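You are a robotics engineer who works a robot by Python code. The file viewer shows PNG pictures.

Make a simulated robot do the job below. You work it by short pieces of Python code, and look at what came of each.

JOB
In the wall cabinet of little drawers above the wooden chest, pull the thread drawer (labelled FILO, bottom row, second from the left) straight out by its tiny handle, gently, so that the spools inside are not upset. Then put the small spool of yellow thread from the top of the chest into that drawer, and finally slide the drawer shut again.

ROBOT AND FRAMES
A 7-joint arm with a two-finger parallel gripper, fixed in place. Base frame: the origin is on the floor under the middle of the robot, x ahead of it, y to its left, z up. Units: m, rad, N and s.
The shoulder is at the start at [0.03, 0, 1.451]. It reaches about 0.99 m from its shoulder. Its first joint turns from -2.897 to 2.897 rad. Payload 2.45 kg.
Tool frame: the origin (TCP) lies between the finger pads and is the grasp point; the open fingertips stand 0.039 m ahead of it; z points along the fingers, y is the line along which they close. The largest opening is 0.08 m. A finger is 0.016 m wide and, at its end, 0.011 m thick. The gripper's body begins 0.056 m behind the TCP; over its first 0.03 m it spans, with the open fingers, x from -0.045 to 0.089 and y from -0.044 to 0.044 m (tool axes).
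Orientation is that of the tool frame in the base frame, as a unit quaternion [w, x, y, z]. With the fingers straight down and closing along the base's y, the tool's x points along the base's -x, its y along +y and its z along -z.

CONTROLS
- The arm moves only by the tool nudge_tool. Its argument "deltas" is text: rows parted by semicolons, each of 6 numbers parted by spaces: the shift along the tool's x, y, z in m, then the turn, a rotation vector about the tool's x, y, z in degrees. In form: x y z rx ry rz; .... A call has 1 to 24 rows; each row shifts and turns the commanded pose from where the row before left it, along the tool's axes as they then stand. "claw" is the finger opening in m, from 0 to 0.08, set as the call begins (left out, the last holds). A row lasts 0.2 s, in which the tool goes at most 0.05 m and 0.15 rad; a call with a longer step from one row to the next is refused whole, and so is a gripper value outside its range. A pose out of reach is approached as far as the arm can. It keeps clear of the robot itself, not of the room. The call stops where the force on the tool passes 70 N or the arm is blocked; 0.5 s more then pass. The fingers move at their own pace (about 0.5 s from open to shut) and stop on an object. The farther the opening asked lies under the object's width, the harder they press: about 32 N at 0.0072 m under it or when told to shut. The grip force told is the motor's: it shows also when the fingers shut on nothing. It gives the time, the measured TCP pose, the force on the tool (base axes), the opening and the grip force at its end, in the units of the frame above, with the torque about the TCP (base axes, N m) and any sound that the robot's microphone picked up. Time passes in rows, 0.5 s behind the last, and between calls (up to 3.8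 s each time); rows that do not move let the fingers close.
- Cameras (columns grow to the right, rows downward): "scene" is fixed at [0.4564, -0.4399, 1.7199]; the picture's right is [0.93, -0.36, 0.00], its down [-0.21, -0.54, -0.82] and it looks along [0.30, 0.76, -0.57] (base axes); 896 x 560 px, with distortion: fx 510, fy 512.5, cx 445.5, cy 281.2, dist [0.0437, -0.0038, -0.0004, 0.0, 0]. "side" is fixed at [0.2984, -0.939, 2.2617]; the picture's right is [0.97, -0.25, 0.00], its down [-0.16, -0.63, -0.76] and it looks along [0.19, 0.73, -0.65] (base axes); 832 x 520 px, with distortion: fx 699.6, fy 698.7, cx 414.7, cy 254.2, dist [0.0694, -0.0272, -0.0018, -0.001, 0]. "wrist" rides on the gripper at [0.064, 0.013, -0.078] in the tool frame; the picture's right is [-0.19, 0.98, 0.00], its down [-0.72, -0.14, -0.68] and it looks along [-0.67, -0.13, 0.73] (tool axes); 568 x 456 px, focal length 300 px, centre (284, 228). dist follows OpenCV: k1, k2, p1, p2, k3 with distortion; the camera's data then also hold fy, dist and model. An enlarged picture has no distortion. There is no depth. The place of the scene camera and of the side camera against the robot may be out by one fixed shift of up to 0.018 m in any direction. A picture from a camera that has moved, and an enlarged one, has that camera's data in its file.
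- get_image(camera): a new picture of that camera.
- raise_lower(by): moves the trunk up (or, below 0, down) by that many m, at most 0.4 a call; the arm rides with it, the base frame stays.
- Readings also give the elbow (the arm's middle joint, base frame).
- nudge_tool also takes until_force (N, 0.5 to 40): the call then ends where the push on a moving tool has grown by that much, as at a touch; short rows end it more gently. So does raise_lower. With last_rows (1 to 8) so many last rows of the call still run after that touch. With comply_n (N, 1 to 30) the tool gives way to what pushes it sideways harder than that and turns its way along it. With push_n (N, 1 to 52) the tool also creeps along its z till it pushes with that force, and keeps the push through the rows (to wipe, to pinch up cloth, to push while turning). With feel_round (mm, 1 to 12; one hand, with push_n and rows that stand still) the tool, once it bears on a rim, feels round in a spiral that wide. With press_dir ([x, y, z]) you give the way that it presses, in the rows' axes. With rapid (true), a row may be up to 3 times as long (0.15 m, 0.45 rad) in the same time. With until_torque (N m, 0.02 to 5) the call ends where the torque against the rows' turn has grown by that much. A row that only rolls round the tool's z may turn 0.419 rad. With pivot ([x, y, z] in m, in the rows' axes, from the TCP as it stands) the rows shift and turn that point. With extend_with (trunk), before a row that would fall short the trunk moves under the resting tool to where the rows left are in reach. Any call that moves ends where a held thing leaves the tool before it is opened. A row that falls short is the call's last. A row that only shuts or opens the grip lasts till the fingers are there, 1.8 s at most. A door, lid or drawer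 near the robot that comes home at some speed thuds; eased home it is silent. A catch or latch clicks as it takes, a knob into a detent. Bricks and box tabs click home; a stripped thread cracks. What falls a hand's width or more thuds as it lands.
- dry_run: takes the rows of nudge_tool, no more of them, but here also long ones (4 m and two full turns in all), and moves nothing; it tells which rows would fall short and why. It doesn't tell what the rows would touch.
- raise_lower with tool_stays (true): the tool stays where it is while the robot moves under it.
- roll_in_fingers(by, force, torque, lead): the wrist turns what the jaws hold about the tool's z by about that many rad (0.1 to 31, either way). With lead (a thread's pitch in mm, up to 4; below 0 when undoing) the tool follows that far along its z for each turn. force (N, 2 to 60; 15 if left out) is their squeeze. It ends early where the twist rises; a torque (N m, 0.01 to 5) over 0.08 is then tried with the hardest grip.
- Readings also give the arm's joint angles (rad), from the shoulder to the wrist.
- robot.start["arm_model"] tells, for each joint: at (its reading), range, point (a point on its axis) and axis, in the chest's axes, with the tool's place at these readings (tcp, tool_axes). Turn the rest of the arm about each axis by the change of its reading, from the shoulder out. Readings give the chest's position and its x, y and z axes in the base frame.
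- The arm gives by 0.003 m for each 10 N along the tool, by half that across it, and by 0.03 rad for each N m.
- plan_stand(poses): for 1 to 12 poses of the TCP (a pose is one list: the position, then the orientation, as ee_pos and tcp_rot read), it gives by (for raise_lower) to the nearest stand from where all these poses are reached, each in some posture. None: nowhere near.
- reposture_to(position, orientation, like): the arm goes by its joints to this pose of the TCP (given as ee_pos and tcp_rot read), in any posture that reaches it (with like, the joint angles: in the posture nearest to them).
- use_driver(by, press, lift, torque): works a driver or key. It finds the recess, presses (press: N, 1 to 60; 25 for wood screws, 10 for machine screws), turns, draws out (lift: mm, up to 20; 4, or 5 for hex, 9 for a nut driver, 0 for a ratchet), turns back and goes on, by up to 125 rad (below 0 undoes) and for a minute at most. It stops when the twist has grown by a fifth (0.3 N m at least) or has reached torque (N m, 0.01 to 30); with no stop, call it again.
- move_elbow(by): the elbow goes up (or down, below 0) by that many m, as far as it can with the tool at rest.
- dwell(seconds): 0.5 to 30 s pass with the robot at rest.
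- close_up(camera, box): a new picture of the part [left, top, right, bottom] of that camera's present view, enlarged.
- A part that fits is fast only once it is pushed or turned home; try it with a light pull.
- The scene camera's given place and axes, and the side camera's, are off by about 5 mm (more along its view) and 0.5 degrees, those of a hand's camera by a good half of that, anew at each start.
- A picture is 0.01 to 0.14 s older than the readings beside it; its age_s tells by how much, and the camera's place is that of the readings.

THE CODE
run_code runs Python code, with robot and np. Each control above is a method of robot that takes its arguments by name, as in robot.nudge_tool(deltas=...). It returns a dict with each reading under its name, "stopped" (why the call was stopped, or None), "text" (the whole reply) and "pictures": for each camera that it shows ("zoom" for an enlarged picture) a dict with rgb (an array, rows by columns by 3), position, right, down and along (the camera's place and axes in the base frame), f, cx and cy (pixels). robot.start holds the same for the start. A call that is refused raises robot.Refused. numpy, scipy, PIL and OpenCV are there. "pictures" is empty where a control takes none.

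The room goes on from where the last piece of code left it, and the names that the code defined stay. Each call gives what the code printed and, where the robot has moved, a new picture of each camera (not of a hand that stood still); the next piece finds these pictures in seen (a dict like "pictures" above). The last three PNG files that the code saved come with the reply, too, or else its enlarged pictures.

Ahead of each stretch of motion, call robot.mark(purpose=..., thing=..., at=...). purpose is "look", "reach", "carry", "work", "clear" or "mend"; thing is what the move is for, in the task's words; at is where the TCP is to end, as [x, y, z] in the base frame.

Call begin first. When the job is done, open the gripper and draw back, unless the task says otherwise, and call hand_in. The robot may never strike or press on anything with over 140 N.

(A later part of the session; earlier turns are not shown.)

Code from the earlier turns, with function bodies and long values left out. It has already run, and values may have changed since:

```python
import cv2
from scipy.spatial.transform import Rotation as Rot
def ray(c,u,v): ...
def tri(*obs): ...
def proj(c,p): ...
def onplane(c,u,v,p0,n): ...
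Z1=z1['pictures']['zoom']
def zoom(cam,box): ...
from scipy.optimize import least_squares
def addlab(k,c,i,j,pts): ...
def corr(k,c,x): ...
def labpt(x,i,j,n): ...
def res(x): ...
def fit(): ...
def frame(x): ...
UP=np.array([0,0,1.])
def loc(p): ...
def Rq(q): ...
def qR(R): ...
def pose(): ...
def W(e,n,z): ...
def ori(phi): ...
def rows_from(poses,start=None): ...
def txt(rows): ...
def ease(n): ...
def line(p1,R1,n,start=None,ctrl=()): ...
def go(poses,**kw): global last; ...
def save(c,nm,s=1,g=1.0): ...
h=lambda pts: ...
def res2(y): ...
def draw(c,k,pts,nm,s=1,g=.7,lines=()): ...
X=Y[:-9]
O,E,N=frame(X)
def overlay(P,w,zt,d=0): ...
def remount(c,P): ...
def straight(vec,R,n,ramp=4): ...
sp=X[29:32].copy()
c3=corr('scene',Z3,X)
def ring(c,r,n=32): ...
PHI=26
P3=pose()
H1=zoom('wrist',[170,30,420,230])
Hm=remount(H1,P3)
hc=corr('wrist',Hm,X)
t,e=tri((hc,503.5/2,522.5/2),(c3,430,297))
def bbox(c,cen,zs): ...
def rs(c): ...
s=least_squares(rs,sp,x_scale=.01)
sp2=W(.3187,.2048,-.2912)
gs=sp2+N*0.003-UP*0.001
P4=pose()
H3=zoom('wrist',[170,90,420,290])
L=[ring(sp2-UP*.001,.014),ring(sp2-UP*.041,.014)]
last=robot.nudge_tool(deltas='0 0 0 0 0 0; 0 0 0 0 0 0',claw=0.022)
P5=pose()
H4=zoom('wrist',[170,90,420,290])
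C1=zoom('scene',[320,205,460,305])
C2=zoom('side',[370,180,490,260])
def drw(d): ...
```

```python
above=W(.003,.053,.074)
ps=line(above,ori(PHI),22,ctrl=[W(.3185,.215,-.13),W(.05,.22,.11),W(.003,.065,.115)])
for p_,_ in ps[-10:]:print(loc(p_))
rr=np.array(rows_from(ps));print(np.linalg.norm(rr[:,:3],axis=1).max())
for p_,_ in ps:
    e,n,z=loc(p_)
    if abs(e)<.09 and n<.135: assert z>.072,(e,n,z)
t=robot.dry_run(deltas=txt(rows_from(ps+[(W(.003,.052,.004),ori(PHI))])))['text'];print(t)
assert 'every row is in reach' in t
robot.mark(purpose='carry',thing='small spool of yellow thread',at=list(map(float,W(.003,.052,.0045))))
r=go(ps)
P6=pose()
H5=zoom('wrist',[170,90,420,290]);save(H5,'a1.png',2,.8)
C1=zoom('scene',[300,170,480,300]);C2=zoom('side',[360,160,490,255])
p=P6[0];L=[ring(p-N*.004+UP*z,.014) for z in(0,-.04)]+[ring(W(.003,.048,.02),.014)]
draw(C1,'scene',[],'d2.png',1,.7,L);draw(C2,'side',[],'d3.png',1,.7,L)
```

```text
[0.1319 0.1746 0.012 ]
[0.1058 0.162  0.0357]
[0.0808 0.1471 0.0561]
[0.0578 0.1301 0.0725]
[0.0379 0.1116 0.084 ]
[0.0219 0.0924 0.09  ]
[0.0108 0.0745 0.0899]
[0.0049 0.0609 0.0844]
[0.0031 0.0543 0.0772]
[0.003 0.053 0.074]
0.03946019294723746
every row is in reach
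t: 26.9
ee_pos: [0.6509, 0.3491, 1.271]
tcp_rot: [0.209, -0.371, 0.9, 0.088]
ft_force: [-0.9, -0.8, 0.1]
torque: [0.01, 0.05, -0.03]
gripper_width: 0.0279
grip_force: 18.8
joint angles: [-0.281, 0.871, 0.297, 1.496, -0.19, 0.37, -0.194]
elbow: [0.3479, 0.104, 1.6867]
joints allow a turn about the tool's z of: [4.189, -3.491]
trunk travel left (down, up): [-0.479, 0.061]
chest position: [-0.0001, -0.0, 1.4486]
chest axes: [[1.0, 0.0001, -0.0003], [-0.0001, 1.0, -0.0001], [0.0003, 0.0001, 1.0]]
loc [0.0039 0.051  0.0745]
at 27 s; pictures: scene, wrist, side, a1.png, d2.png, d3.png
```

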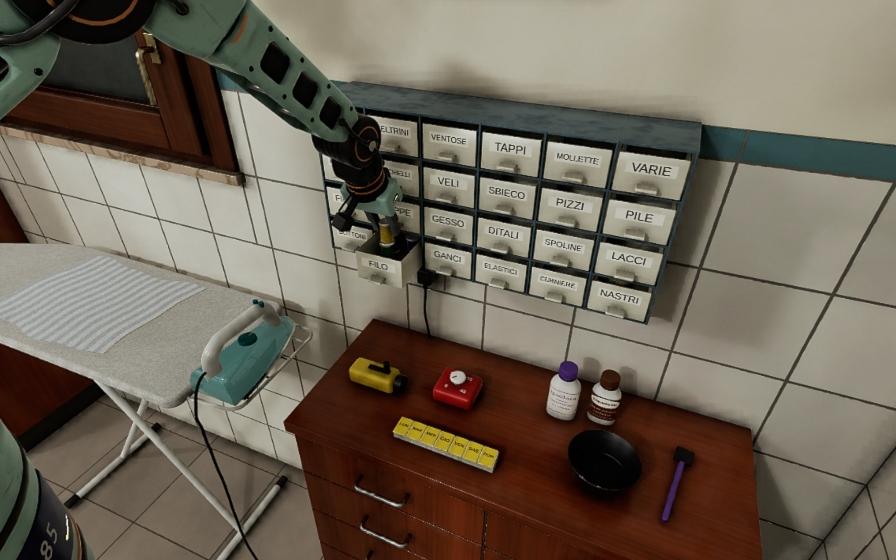

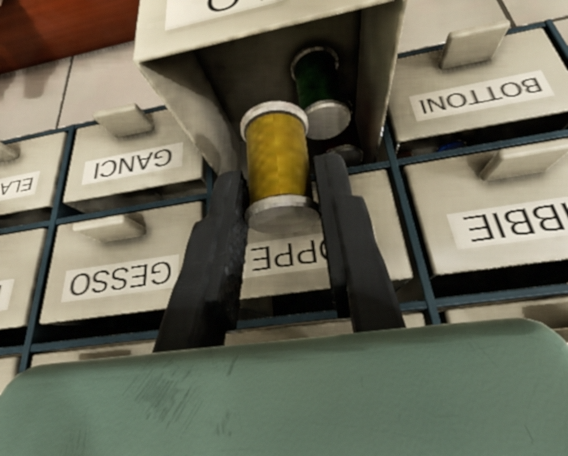

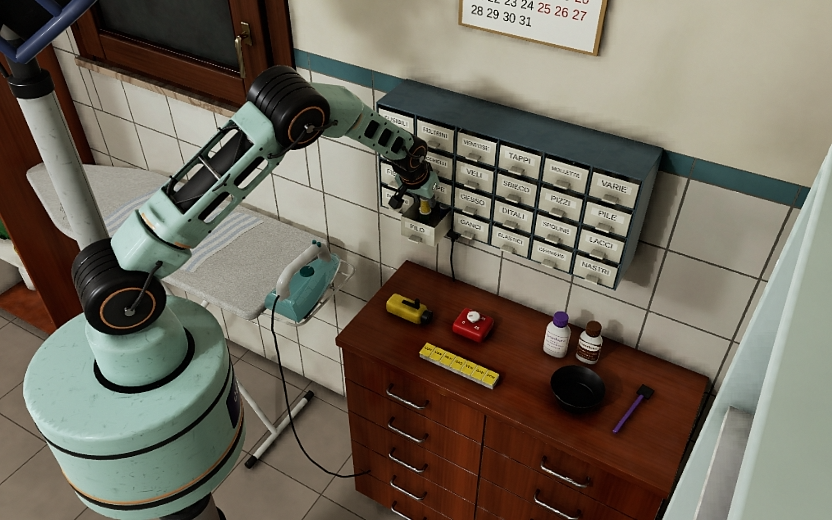

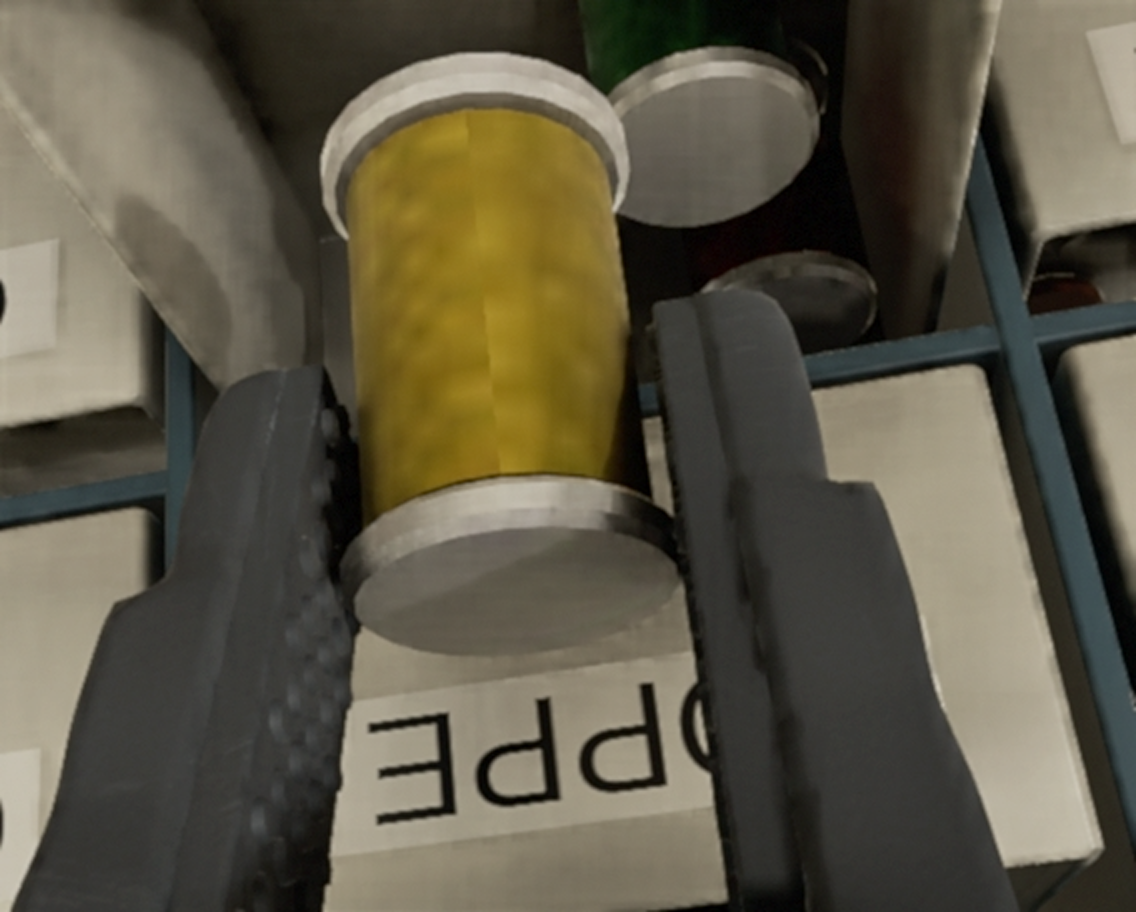

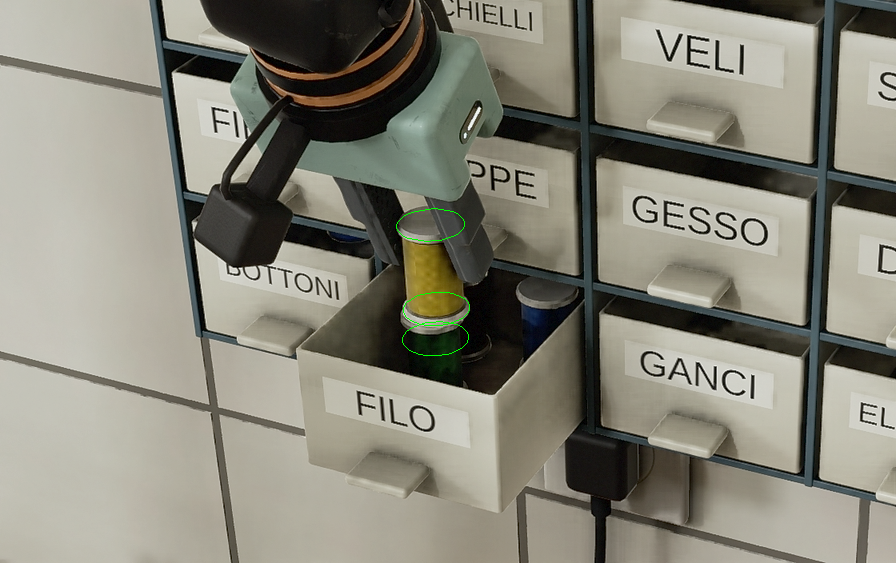

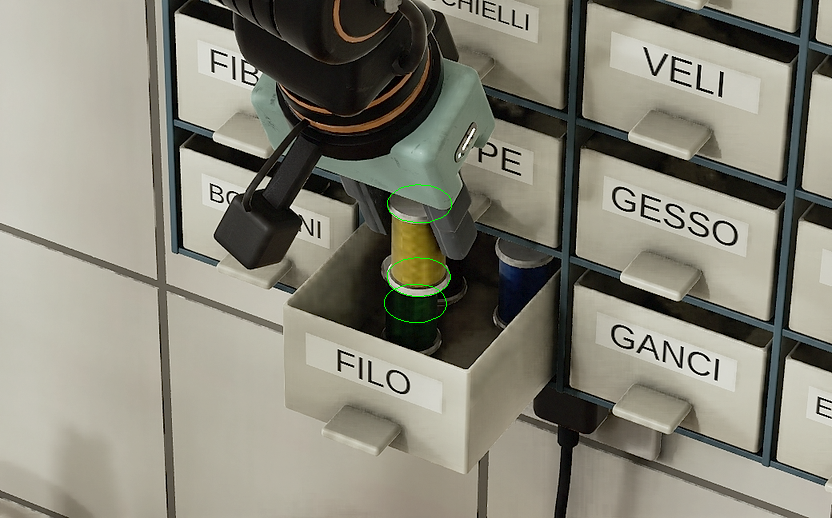

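```python
steps=[.002,.004]+[.005]*11+[.0035,.002,.0012]+[.0008]*5
print(sum(steps))
R_=ori(PHI)
rows=[np.r_[R_.inv().apply(-UP*s),0,0,0] for s in steps]
last=robot.nudge_tool(deltas=txt(rows),until_force=2.5);print(last['text'],last['stopped']);P7=pose();print(loc(P7[0]))
H6=zoom('wrist',[170,90,420,290]);save(H6,'a1.png',2,.8)
C1=zoom('scene',[320,205,460,305]);C2=zoom('side',[370,180,490,260])
L=[ring(W(.003,.048,.0045),.014)]
draw(C1,'scene',[],'d2.png',1,.7,L);draw(C2,'side',[],'d3.png',1,.7,L)
```

```text
0.0717
t: 31.3
ee_pos: [0.65, 0.3505, 1.2045]
tcp_rot: [0.209, -0.371, 0.9, 0.088]
ft_force: [0.2, 0.4, 0.1]
torque: [0.01, 0.0, 0.01]
gripper_width: 0.0279
grip_force: 18.5
joint angles: [-0.3, 0.981, 0.267, 1.484, -0.204, 0.271, -0.194]
elbow: [0.3695, 0.1162, 1.6468]
joints allow a turn about the tool's z of: [4.189, -3.491]
trunk travel left (down, up): [-0.479, 0.061]
chest position: [-0.0001, 0.0001, 1.4485]
chest axes: [[1.0, 0.0001, -0.0004], [-0.0001, 1.0, -0.0001], [0.0004, 0.0001, 1.0]]
stopped in row 20: the force on the tool changed by as much as was asked; the commanded pose now lies on the row's line, as far along as the tool got stopped in row 20: the force on the tool changed by as much as was asked; the commanded pose now lies on the row's line, as far along as the tool got
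[0.0023 0.0507 0.008 ]
at 31 s; pictures: scene, wrist, side, a1.png, d2.png, d3.png
```

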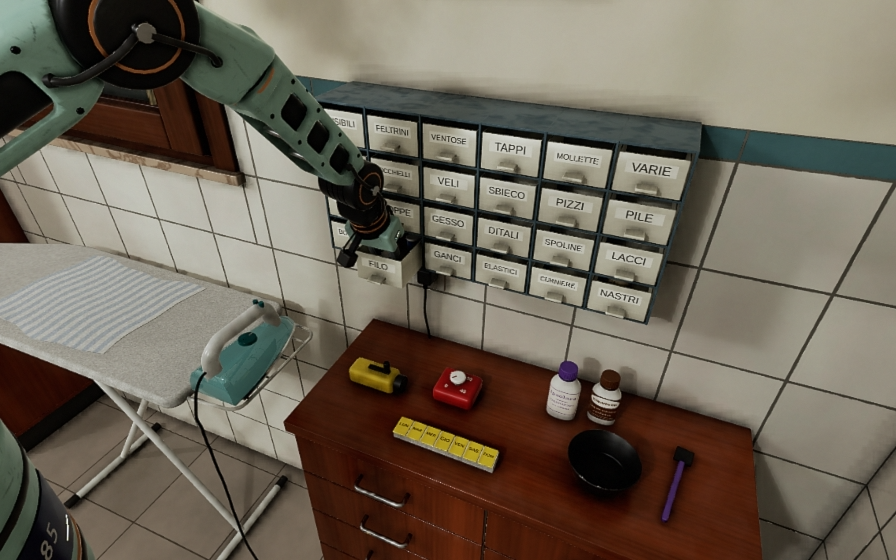

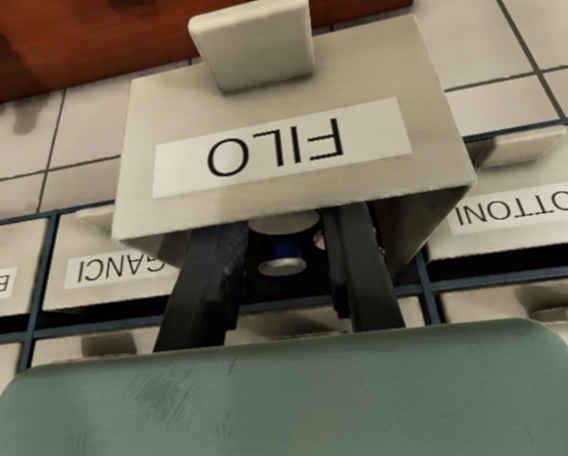

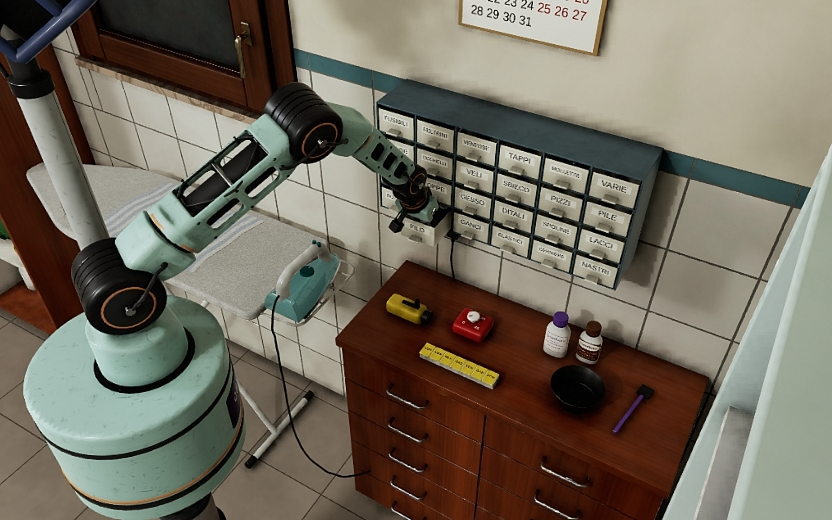

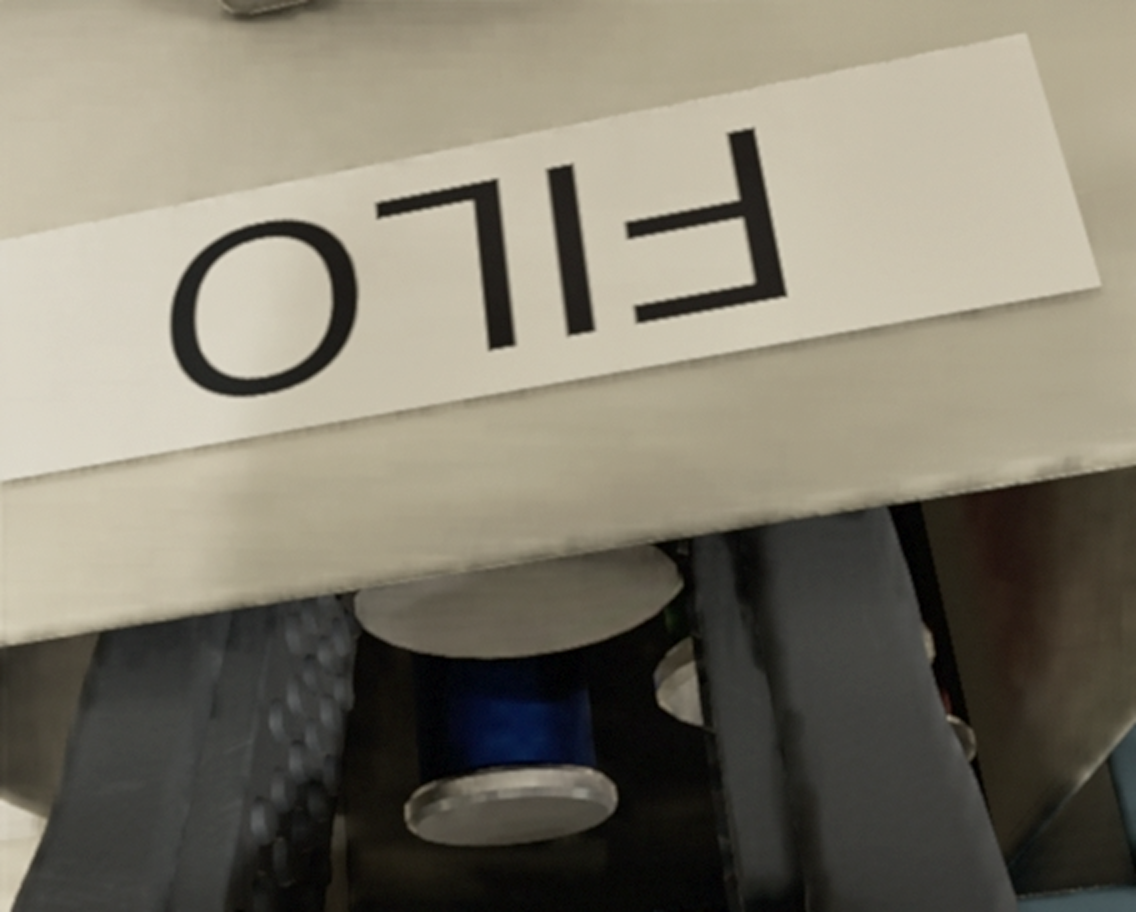

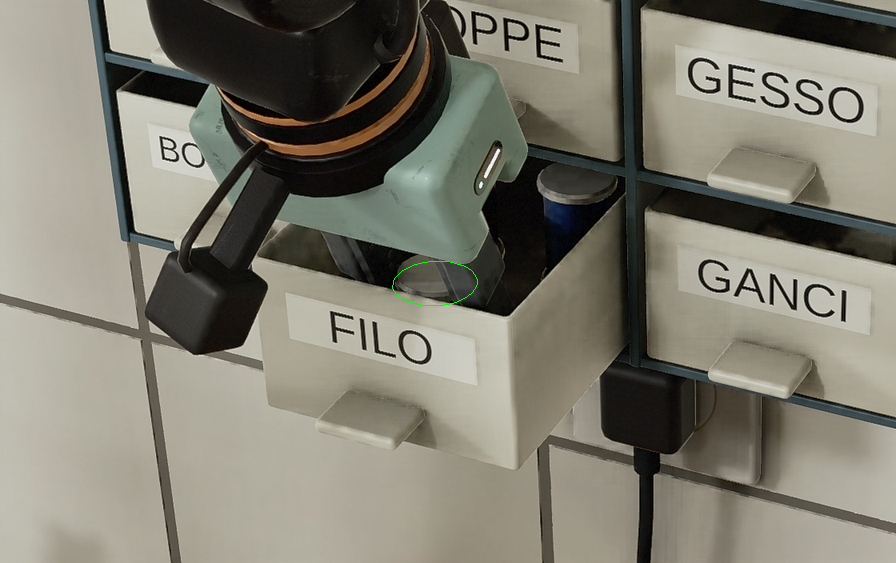

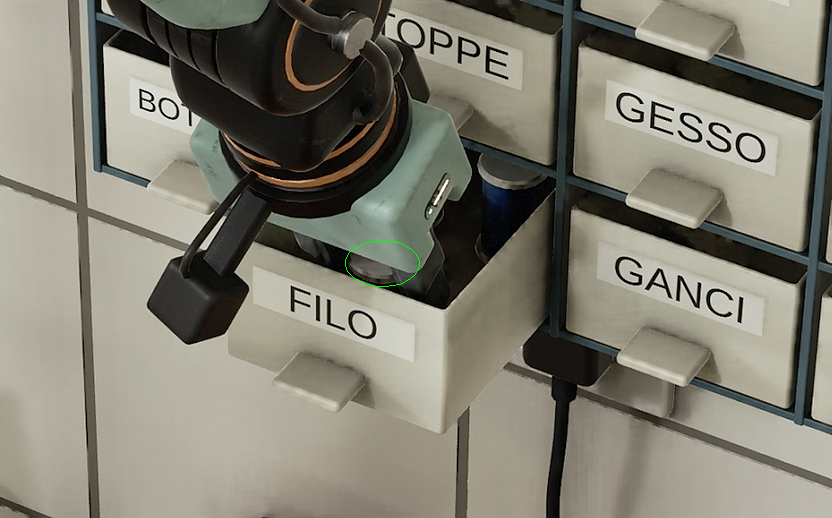

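```python
endp=W(0,.113,.008)
def outpath():
    p0,R0=pose()
    ps=line(endp,ori(45),15,ctrl=[W(.0025,.053,.075),W(.002,.085,.10),W(0,.135,.075)])
    rv=(R0.inv()*ori(45)).as_rotvec();ss=np.r_[0,0,0,0,ease(10),1]
    return [(p_,R0*Rot.from_rotvec(rv*s)) for (p_,_),s in zip(ps,ss)]
def rect(x0,x1,z0,z1): return np.array([[x,0,z] for x in np.linspace(x0,x1,12) for z in np.linspace(z0,z1,30)])
fing=rect(-.009,.009,-.056,.0255);body=rect(-.05,.089,-.12,-.056)
def dbox(q,n0,n1,z0,z1): return np.hypot(np.maximum(0,np.maximum(n0-q[:,1],q[:,1]-n1)),np.maximum(0,np.maximum(z0-q[:,2],q[:,2]-z1))).min()
for p_,R_ in outpath():
    qf=np.array([loc(a) for a in p_+R_.apply(fing)]);qb=np.array([loc(a) for a in p_+R_.apply(body)])
    print(loc(p_),'wall %.4f green %.4f body-drawer %.4f body-cab %.4f'%(dbox(qf,.077,.079,-.04,.02),dbox(qf,-.005,.024,-.04,.007),dbox(qb,0,.079,-.04,.02),qb[:,1].min()-.02))
print(robot.dry_run(deltas=txt(rows_from(outpath())))['text'])
```

```text
[0.0023 0.0508 0.0101] wall 0.0102 green 0.0074 body-drawer 0.0350 body-cab 0.0107
[0.0023 0.0511 0.0162] wall 0.0125 green 0.0078 body-drawer 0.0403 body-cab 0.0110
[0.0023 0.0522 0.0255] wall 0.0157 green 0.0088 body-drawer 0.0490 body-cab 0.0121
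[0.0023 0.0545 0.0373] wall 0.0189 green 0.0159 body-drawer 0.0608 body-cab 0.0144
[0.0023 0.0589 0.0507] wall 0.0210 green 0.0294 body-drawer 0.0746 body-cab 0.0195
[0.0021 0.0669 0.0641] wall 0.0225 green 0.0452 body-drawer 0.0894 body-cab 0.0293
[0.0018 0.0799 0.0741] wall 0.0277 green 0.0609 body-drawer 0.1032 body-cab 0.0449
[0.0013 0.0964 0.0748] wall 0.0306 green 0.0723 body-drawer 0.1115 body-cab 0.0647
[0.0007 0.1095 0.0651] wall 0.0290 green 0.0763 body-drawer 0.1105 body-cab 0.0814
[0.0004 0.1161 0.0511] wall 0.0219 green 0.0753 body-drawer 0.1034 body-cab 0.0917
[0.0002 0.1179 0.0371] wall 0.0159 green 0.0724 body-drawer 0.0946 body-cab 0.0969
[0.0001 0.1171 0.0251] wall 0.0141 green 0.0693 body-drawer 0.0857 body-cab 0.0988
[0.     0.1153 0.0159] wall 0.0120 green 0.0670 body-drawer 0.0786 body-cab 0.0988
[0.     0.1137 0.0101] wall 0.0103 green 0.0653 body-drawer 0.0737 body-cab 0.0979
[0.    0.113 0.008] wall 0.0096 green 0.0646 body-drawer 0.0717 body-cab 0.0972
every row is in reach
at 31 s; pictures: scene, wrist, side
```

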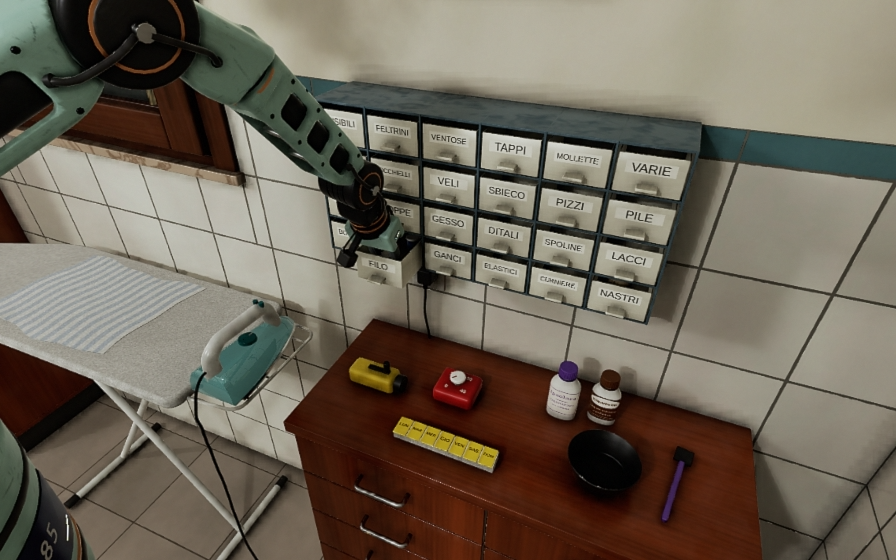

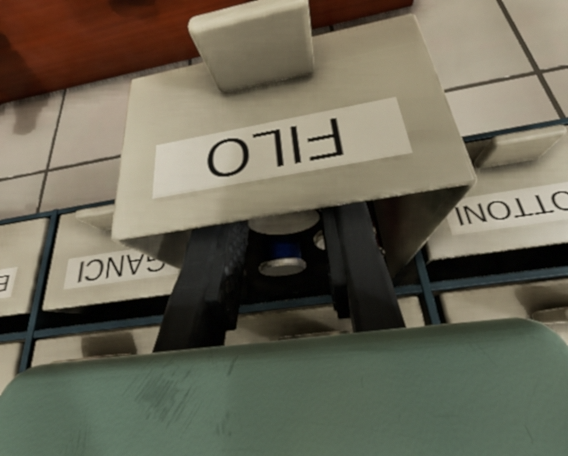

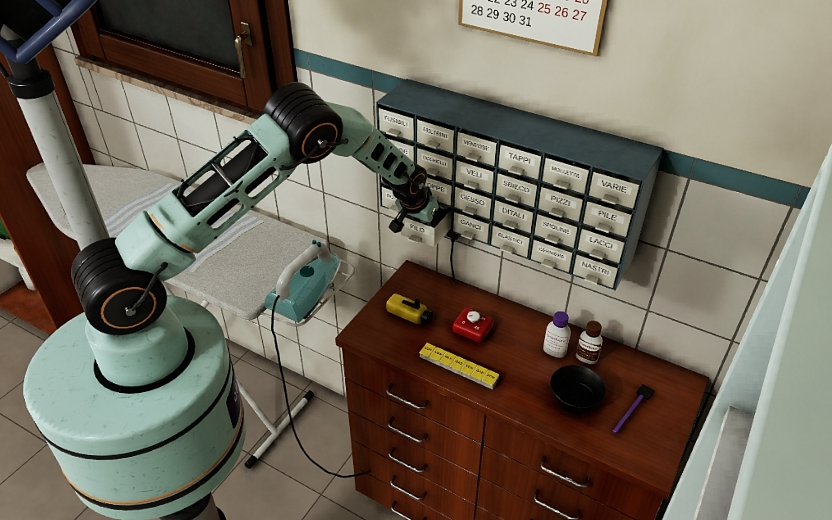

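```python
robot.mark(purpose='clear',thing='small spool of yellow thread',at=list(map(float,pose()[0])))
last=robot.nudge_tool(deltas='0 0 0 0 0 0',claw=0.037);print(last['gripper_width'],last['ft_force'],last.get('mean force'),loc(pose()[0]))
assert last['gripper_width']>0.035 and np.linalg.norm(last['ft_force'])<4
robot.mark(purpose='reach',thing='FILO drawer',at=list(map(float,endp)))
r=go(outpath())
P8=pose()
C1=zoom('scene',[320,205,460,305]);C2=zoom('side',[370,180,490,260])
save(C1,'d2.png',1,.7);save(C2,'d3.png',1,.7)
draw(remount(robot.get_image(camera='wrist')['pictures']['wrist'],P8),'wrist',[],'d1.png',2,.7,drw(.079))
```

```text
0.0366 [0.3, 0.2, 0.3] [0.17, -0.14, 0.19] [0.0022 0.0532 0.0065]
t: 35.8
ee_pos: [0.607, 0.3093, 1.2053]
tcp_rot: [0.352, -0.353, 0.855, 0.141]
ft_force: [0.0, -1.3, 0.3]
torque: [-0.03, -0.01, -0.02]
gripper_width: 0.0366
grip_force: 0.0
joint angles: [-0.133, 0.913, 0.358, 1.871, -0.243, -0.321, -0.271]
elbow: [0.3677, 0.0573, 1.6716]
joints allow a turn about the tool's z of: [5.585, -4.887]
trunk travel left (down, up): [-0.479, 0.061]
chest position: [0.0, 0.0001, 1.4486]
chest axes: [[1.0, 0.0001, -0.0004], [-0.0001, 1.0, -0.0001], [0.0004, 0.0001, 1.0]]
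loc [0.0011 0.1102 0.0088]
at 36 s; pictures: scene, wrist, side, d2.png, d3.png, d1.png
```

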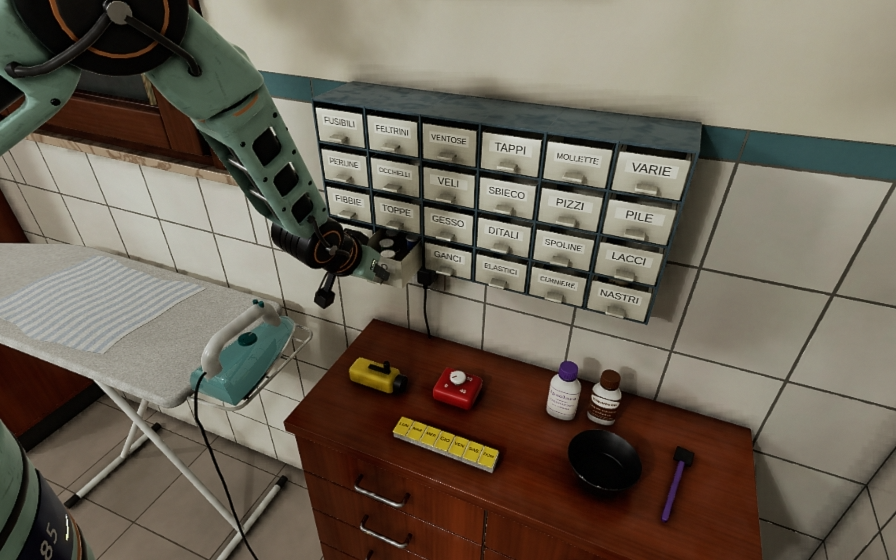

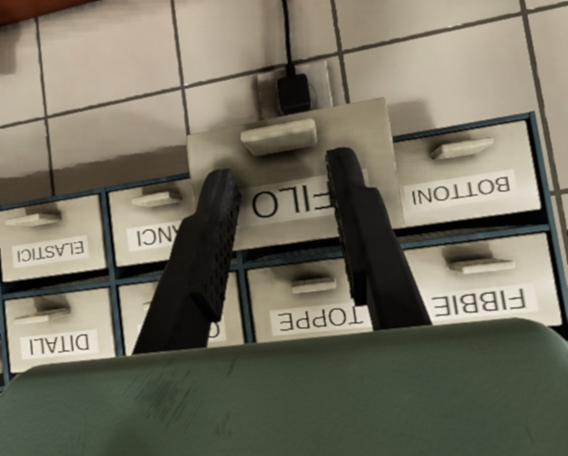

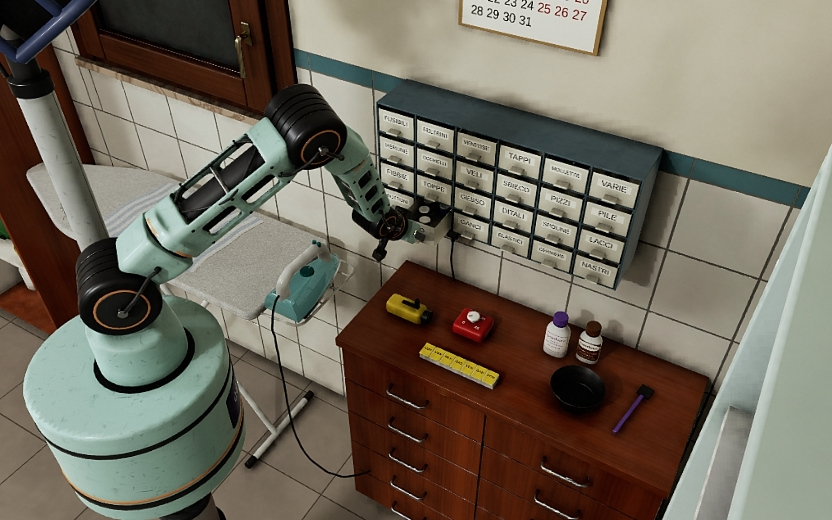

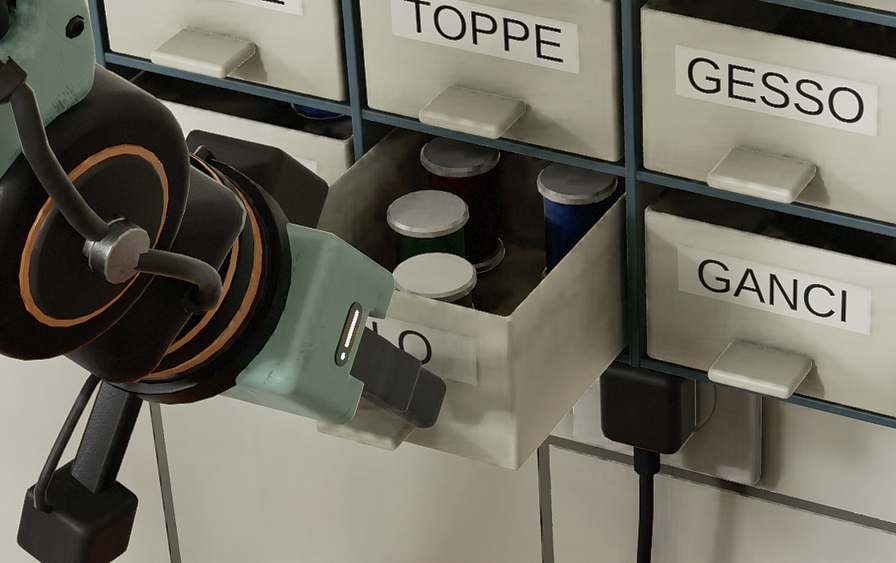

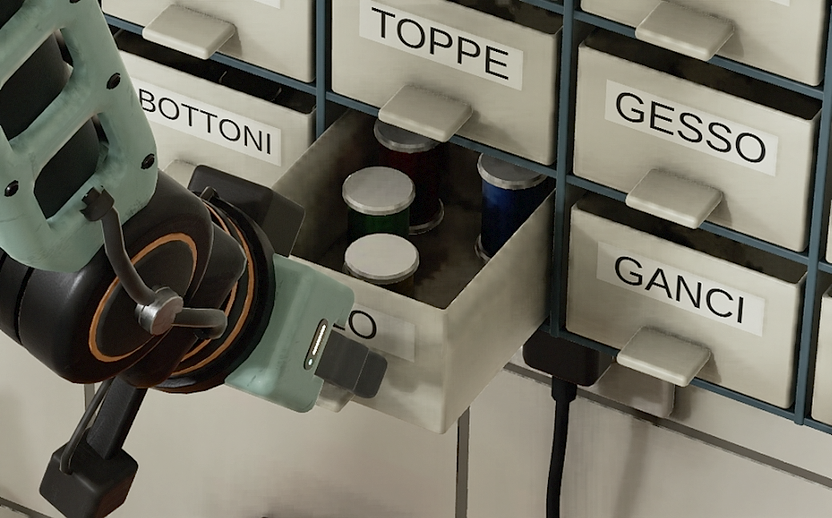

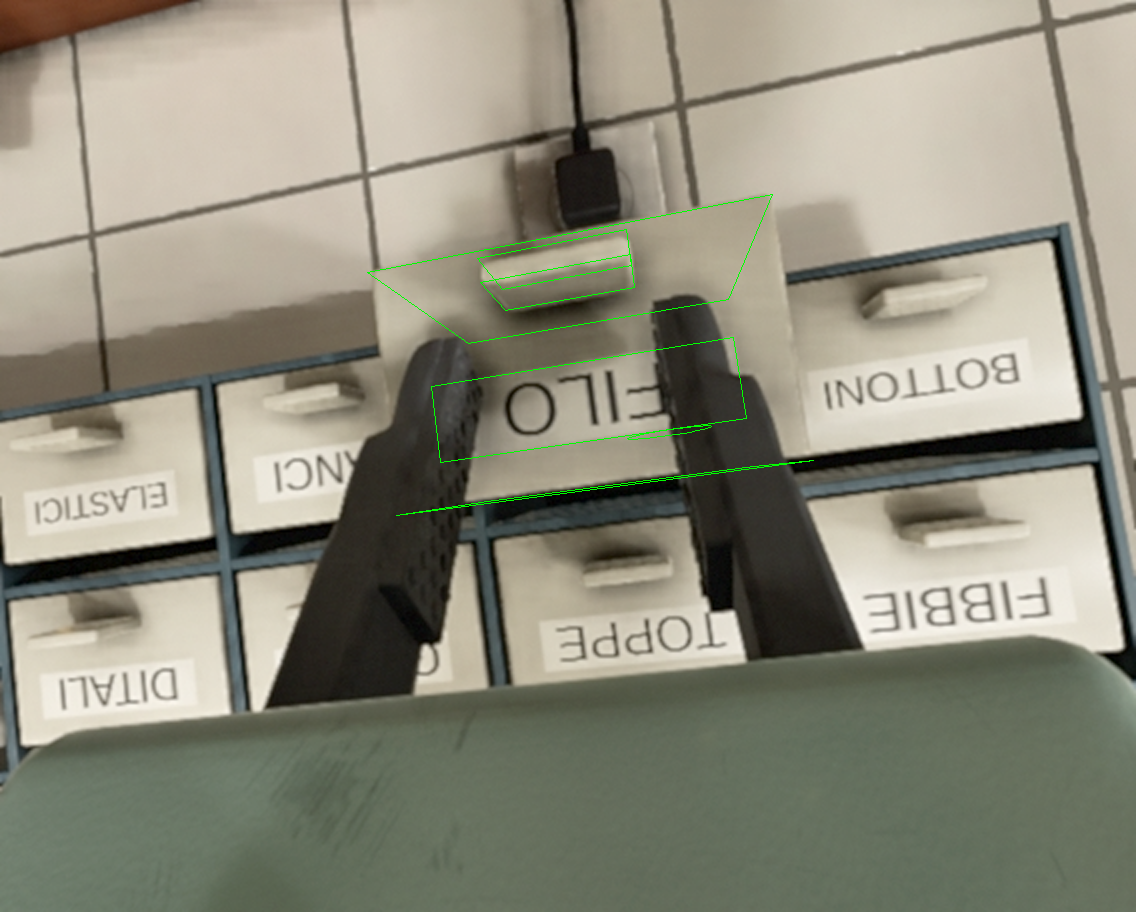

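```python
steps=[.002,.003,.003,.004]+[.01]*6+[.004,.003,.002,.0015,.0015]+[.001]*8
print(sum(steps),len(steps))
robot.mark(purpose='work',thing='FILO drawer',at=list(map(float,W(0,.023,.008))))
R_=P8[1]
last=robot.nudge_tool(deltas=txt([np.r_[R_.inv().apply(-N*s),0,0,0] for s in steps]),until_force=4);print(last['text']);P9=pose();print(loc(P9[0]))
C1=zoom('scene',[330,190,490,290]);C2=zoom('side',[375,165,515,253])
draw(C1,'scene',[],'d2.png',1,.7,drw(0)[:2]);save(C2,'d3.png',1,.7)
draw(remount(robot.get_image(camera='wrist')['pictures']['wrist'],P9),'wrist',[],'d1.png',2,.7,drw(0)[:-1])
```

```text
0.092 23
t: 42.6
ee_pos: [0.6693, 0.3726, 1.2053]
tcp_rot: [0.35, -0.356, 0.855, 0.142]
ft_force: [-0.8, -2.3, -1.0]
torque: [-0.1, 0.0, 0.03]
gripper_width: 0.0366
grip_force: 0.0
joint angles: [-0.232, 1.025, 0.347, 1.562, -0.213, -0.134, -0.258]
elbow: [0.382, 0.0975, 1.6288]
joints allow a turn about the tool's z of: [5.585, -5.061]
trunk travel left (down, up): [-0.478, 0.062]
chest position: [-0.0001, -0.0001, 1.4486]
chest axes: [[1.0, 0.0001, -0.0003], [-0.0001, 1.0, 0.0], [0.0003, 0.0, 1.0]]
stopped in row 23: the force on the tool changed by as much as was asked; the commanded pose now lies on the row's line, as far along as the tool got
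[0.0003 0.0214 0.0088]
at 43 s; pictures: scene, wrist, side, d2.png, d3.png, d1.png
```

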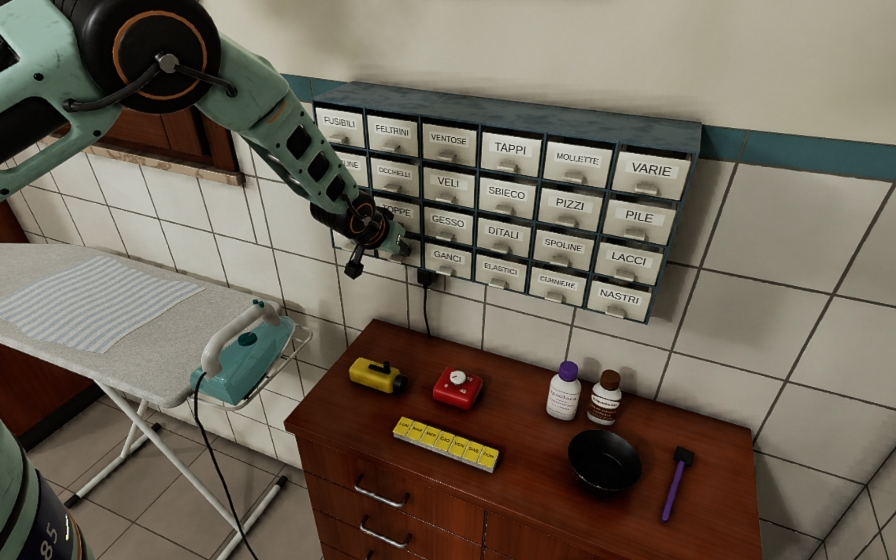

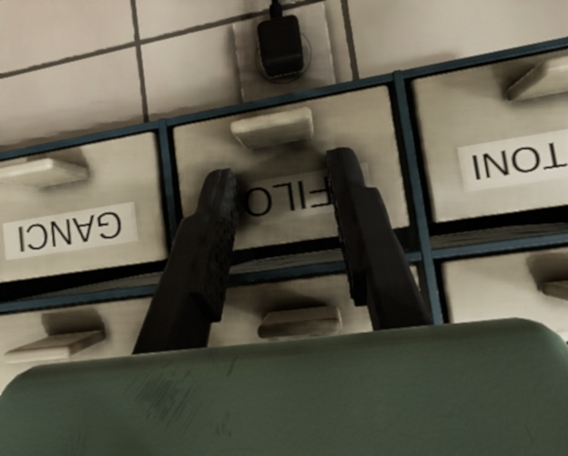

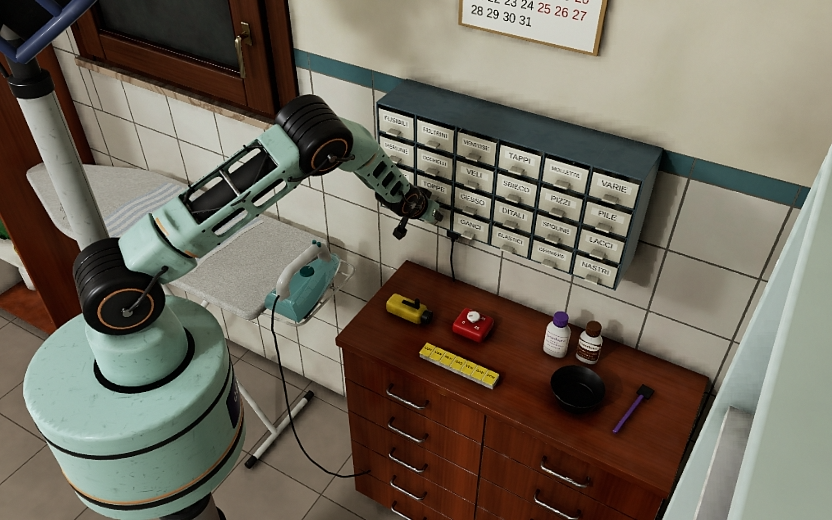

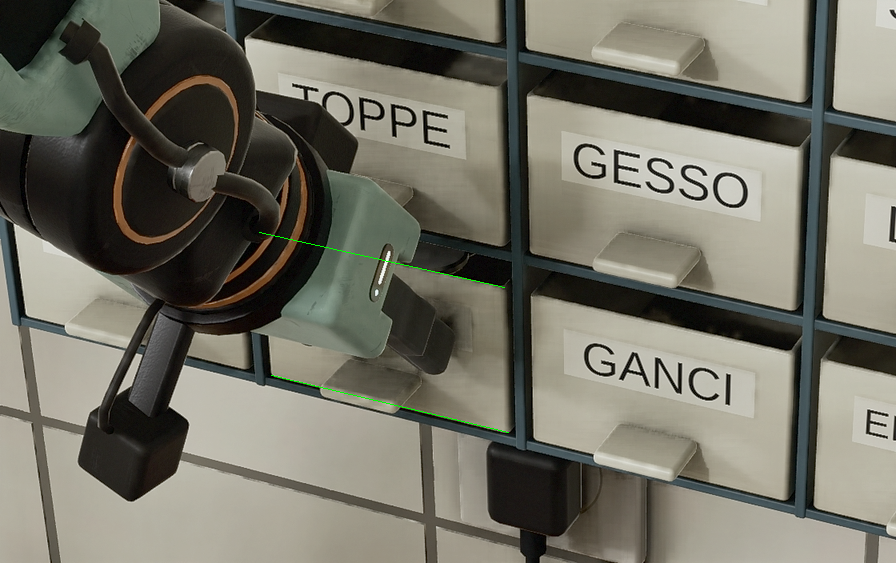

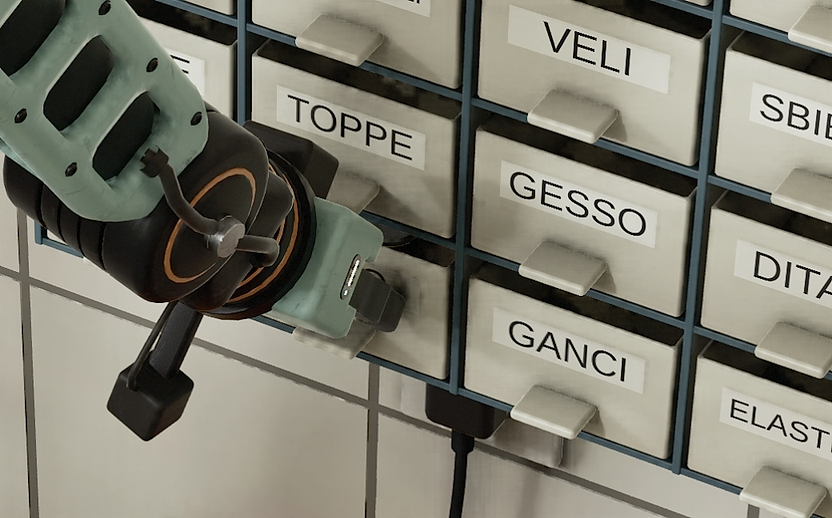

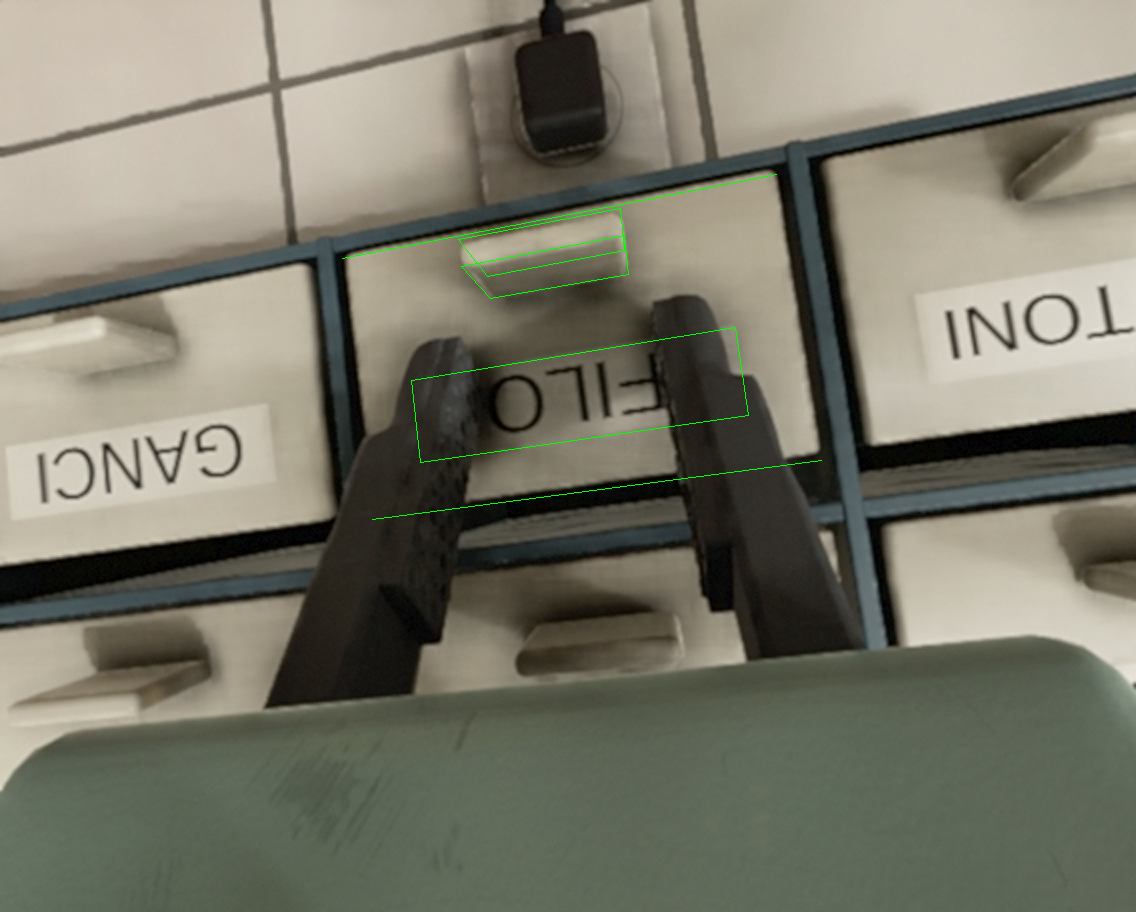

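```python
fin=W(0,.21,.10)
robot.mark(purpose='clear',thing='FILO drawer',at=list(map(float,fin)))
r=go(line(W(0,.07,.03),ori(45),4))
r=go(line(fin,ori(45),7),claw=0.08)
C1=zoom('scene',[330,190,490,290]);C2=zoom('side',[408,195,458,226])
a=cv2.cvtColor(Z1['rgb'],cv2.COLOR_RGB2GRAY)[275:345,320:445];b=cv2.cvtColor(C1['rgb'],cv2.COLOR_RGB2GRAY)[255:365,300:465]
m=cv2.minMaxLoc(cv2.matchTemplate(b,a,cv2.TM_CCOEFF_NORMED));print('FILO label shift px',np.array(m[3])-20,m[1])
save(C1,'d1.png',1,.6);draw(C2,'side',[],'d2.png',1,.45,[ring(W(.003,.047-.079,.006),.014)])
```

```text
t: 43.9
ee_pos: [0.6354, 0.3393, 1.2277]
tcp_rot: [0.358, -0.351, 0.852, 0.149]
ft_force: [-0.1, -0.1, -1.0]
torque: [-0.01, 0.0, 0.0]
gripper_width: 0.0366
grip_force: 0.1
joint angles: [-0.155, 0.923, 0.384, 1.752, -0.232, -0.229, -0.258]
elbow: [0.3686, 0.0679, 1.6653]
joints allow a turn about the tool's z of: [5.585, -5.061]
trunk travel left (down, up): [-0.478, 0.062]
chest position: [0.0, -0.0001, 1.4486]
chest axes: [[1.0, 0.0001, -0.0004], [-0.0001, 1.0, 0.0], [0.0004, 0.0, 1.0]]
loc [-0.0001  0.0689  0.0312]
t: 45.8
ee_pos: [0.5353, 0.2393, 1.2946]
tcp_rot: [0.354, -0.353, 0.854, 0.146]
ft_force: [0.1, 0.2, -0.1]
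torque: [-0.02, -0.01, 0.0]
gripper_width: 0.0798
grip_force: 0.1
joint angles: [0.098, 0.623, 0.503, 2.201, -0.326, -0.33, -0.218]
elbow: [0.2946, -0.0075, 1.759]
joints allow a turn about the tool's z of: [5.585, -4.363]
trunk travel left (down, up): [-0.478, 0.062]
chest position: [0.0, -0.0, 1.4486]
chest axes: [[1.0, 0.0001, -0.0004], [-0.0001, 1.0, 0.0], [0.0004, 0.0, 1.0]]
loc [-0.0001  0.2104  0.0981]
FILO label shift px [0 0] 0.9940752983093262
at 46 s; pictures: scene, wrist, side, d1.png, d2.png
```

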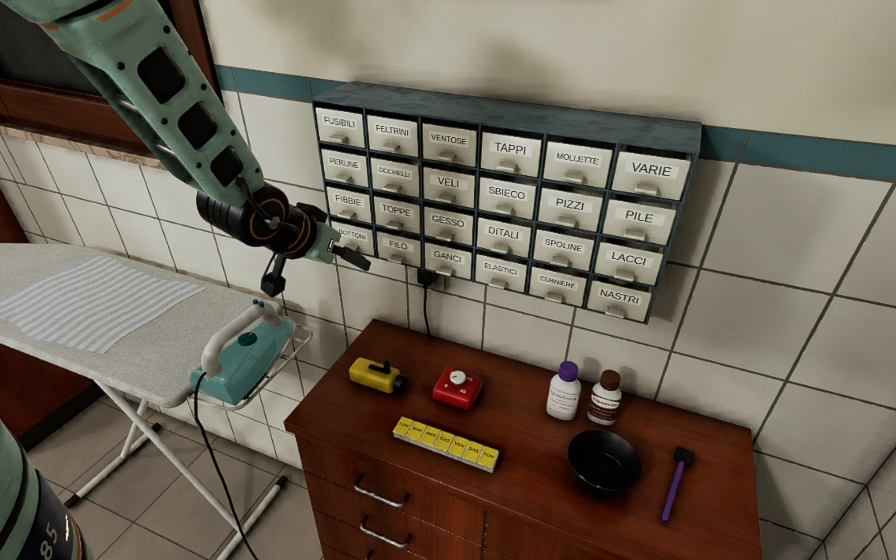

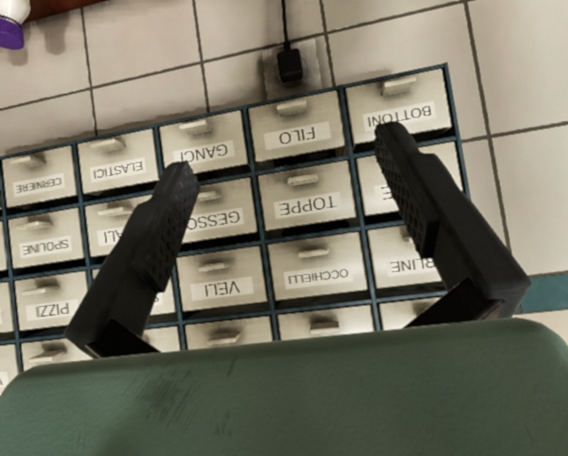

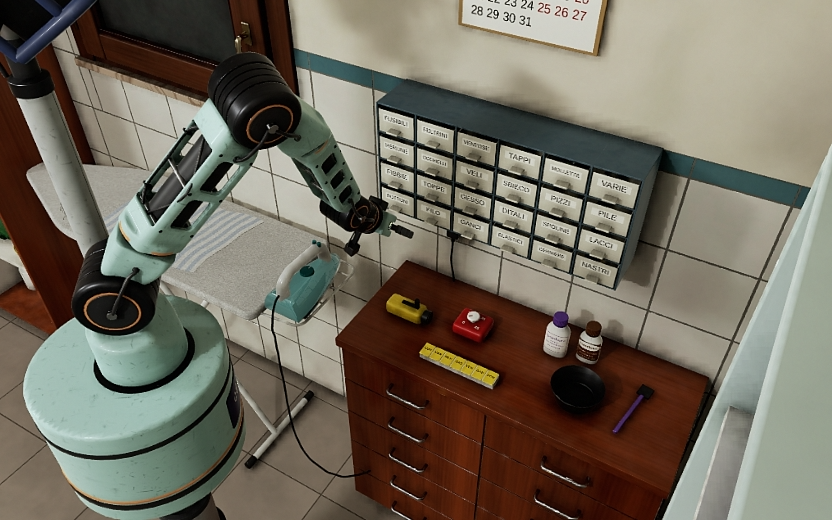

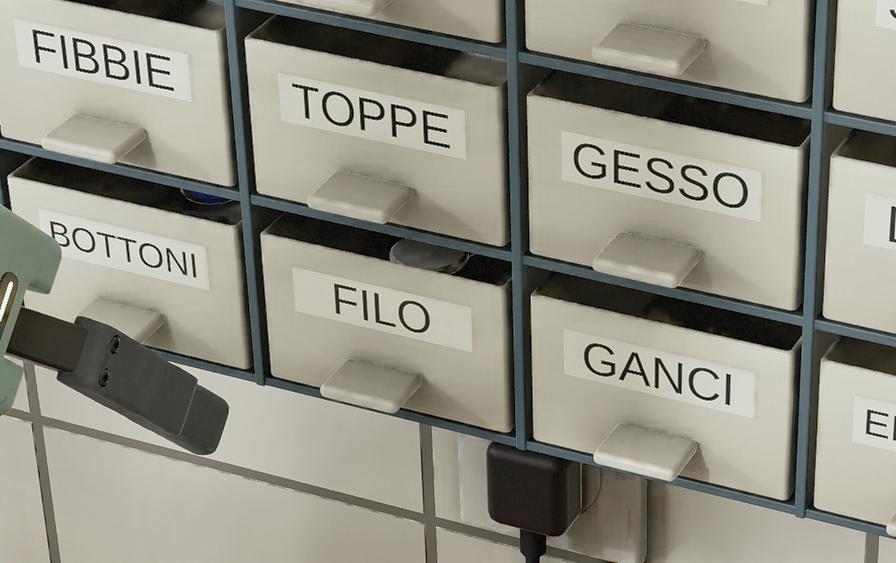

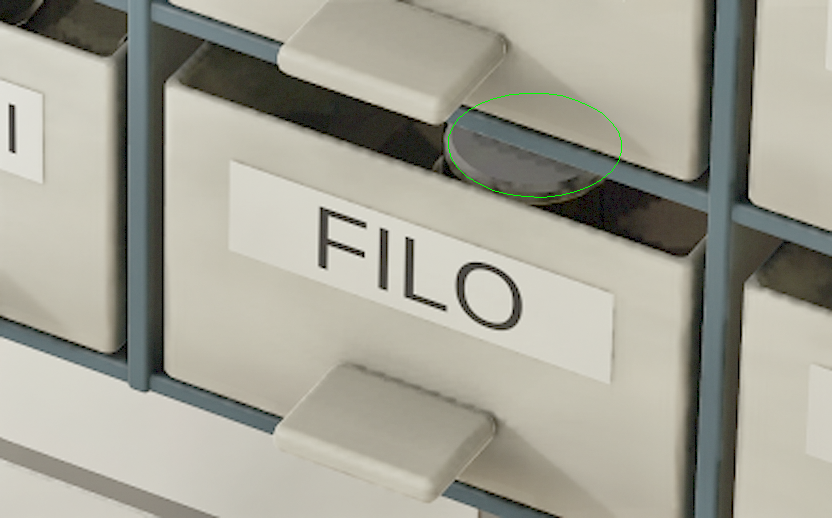

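Request:
hand_in()

```text
Handed in.
```

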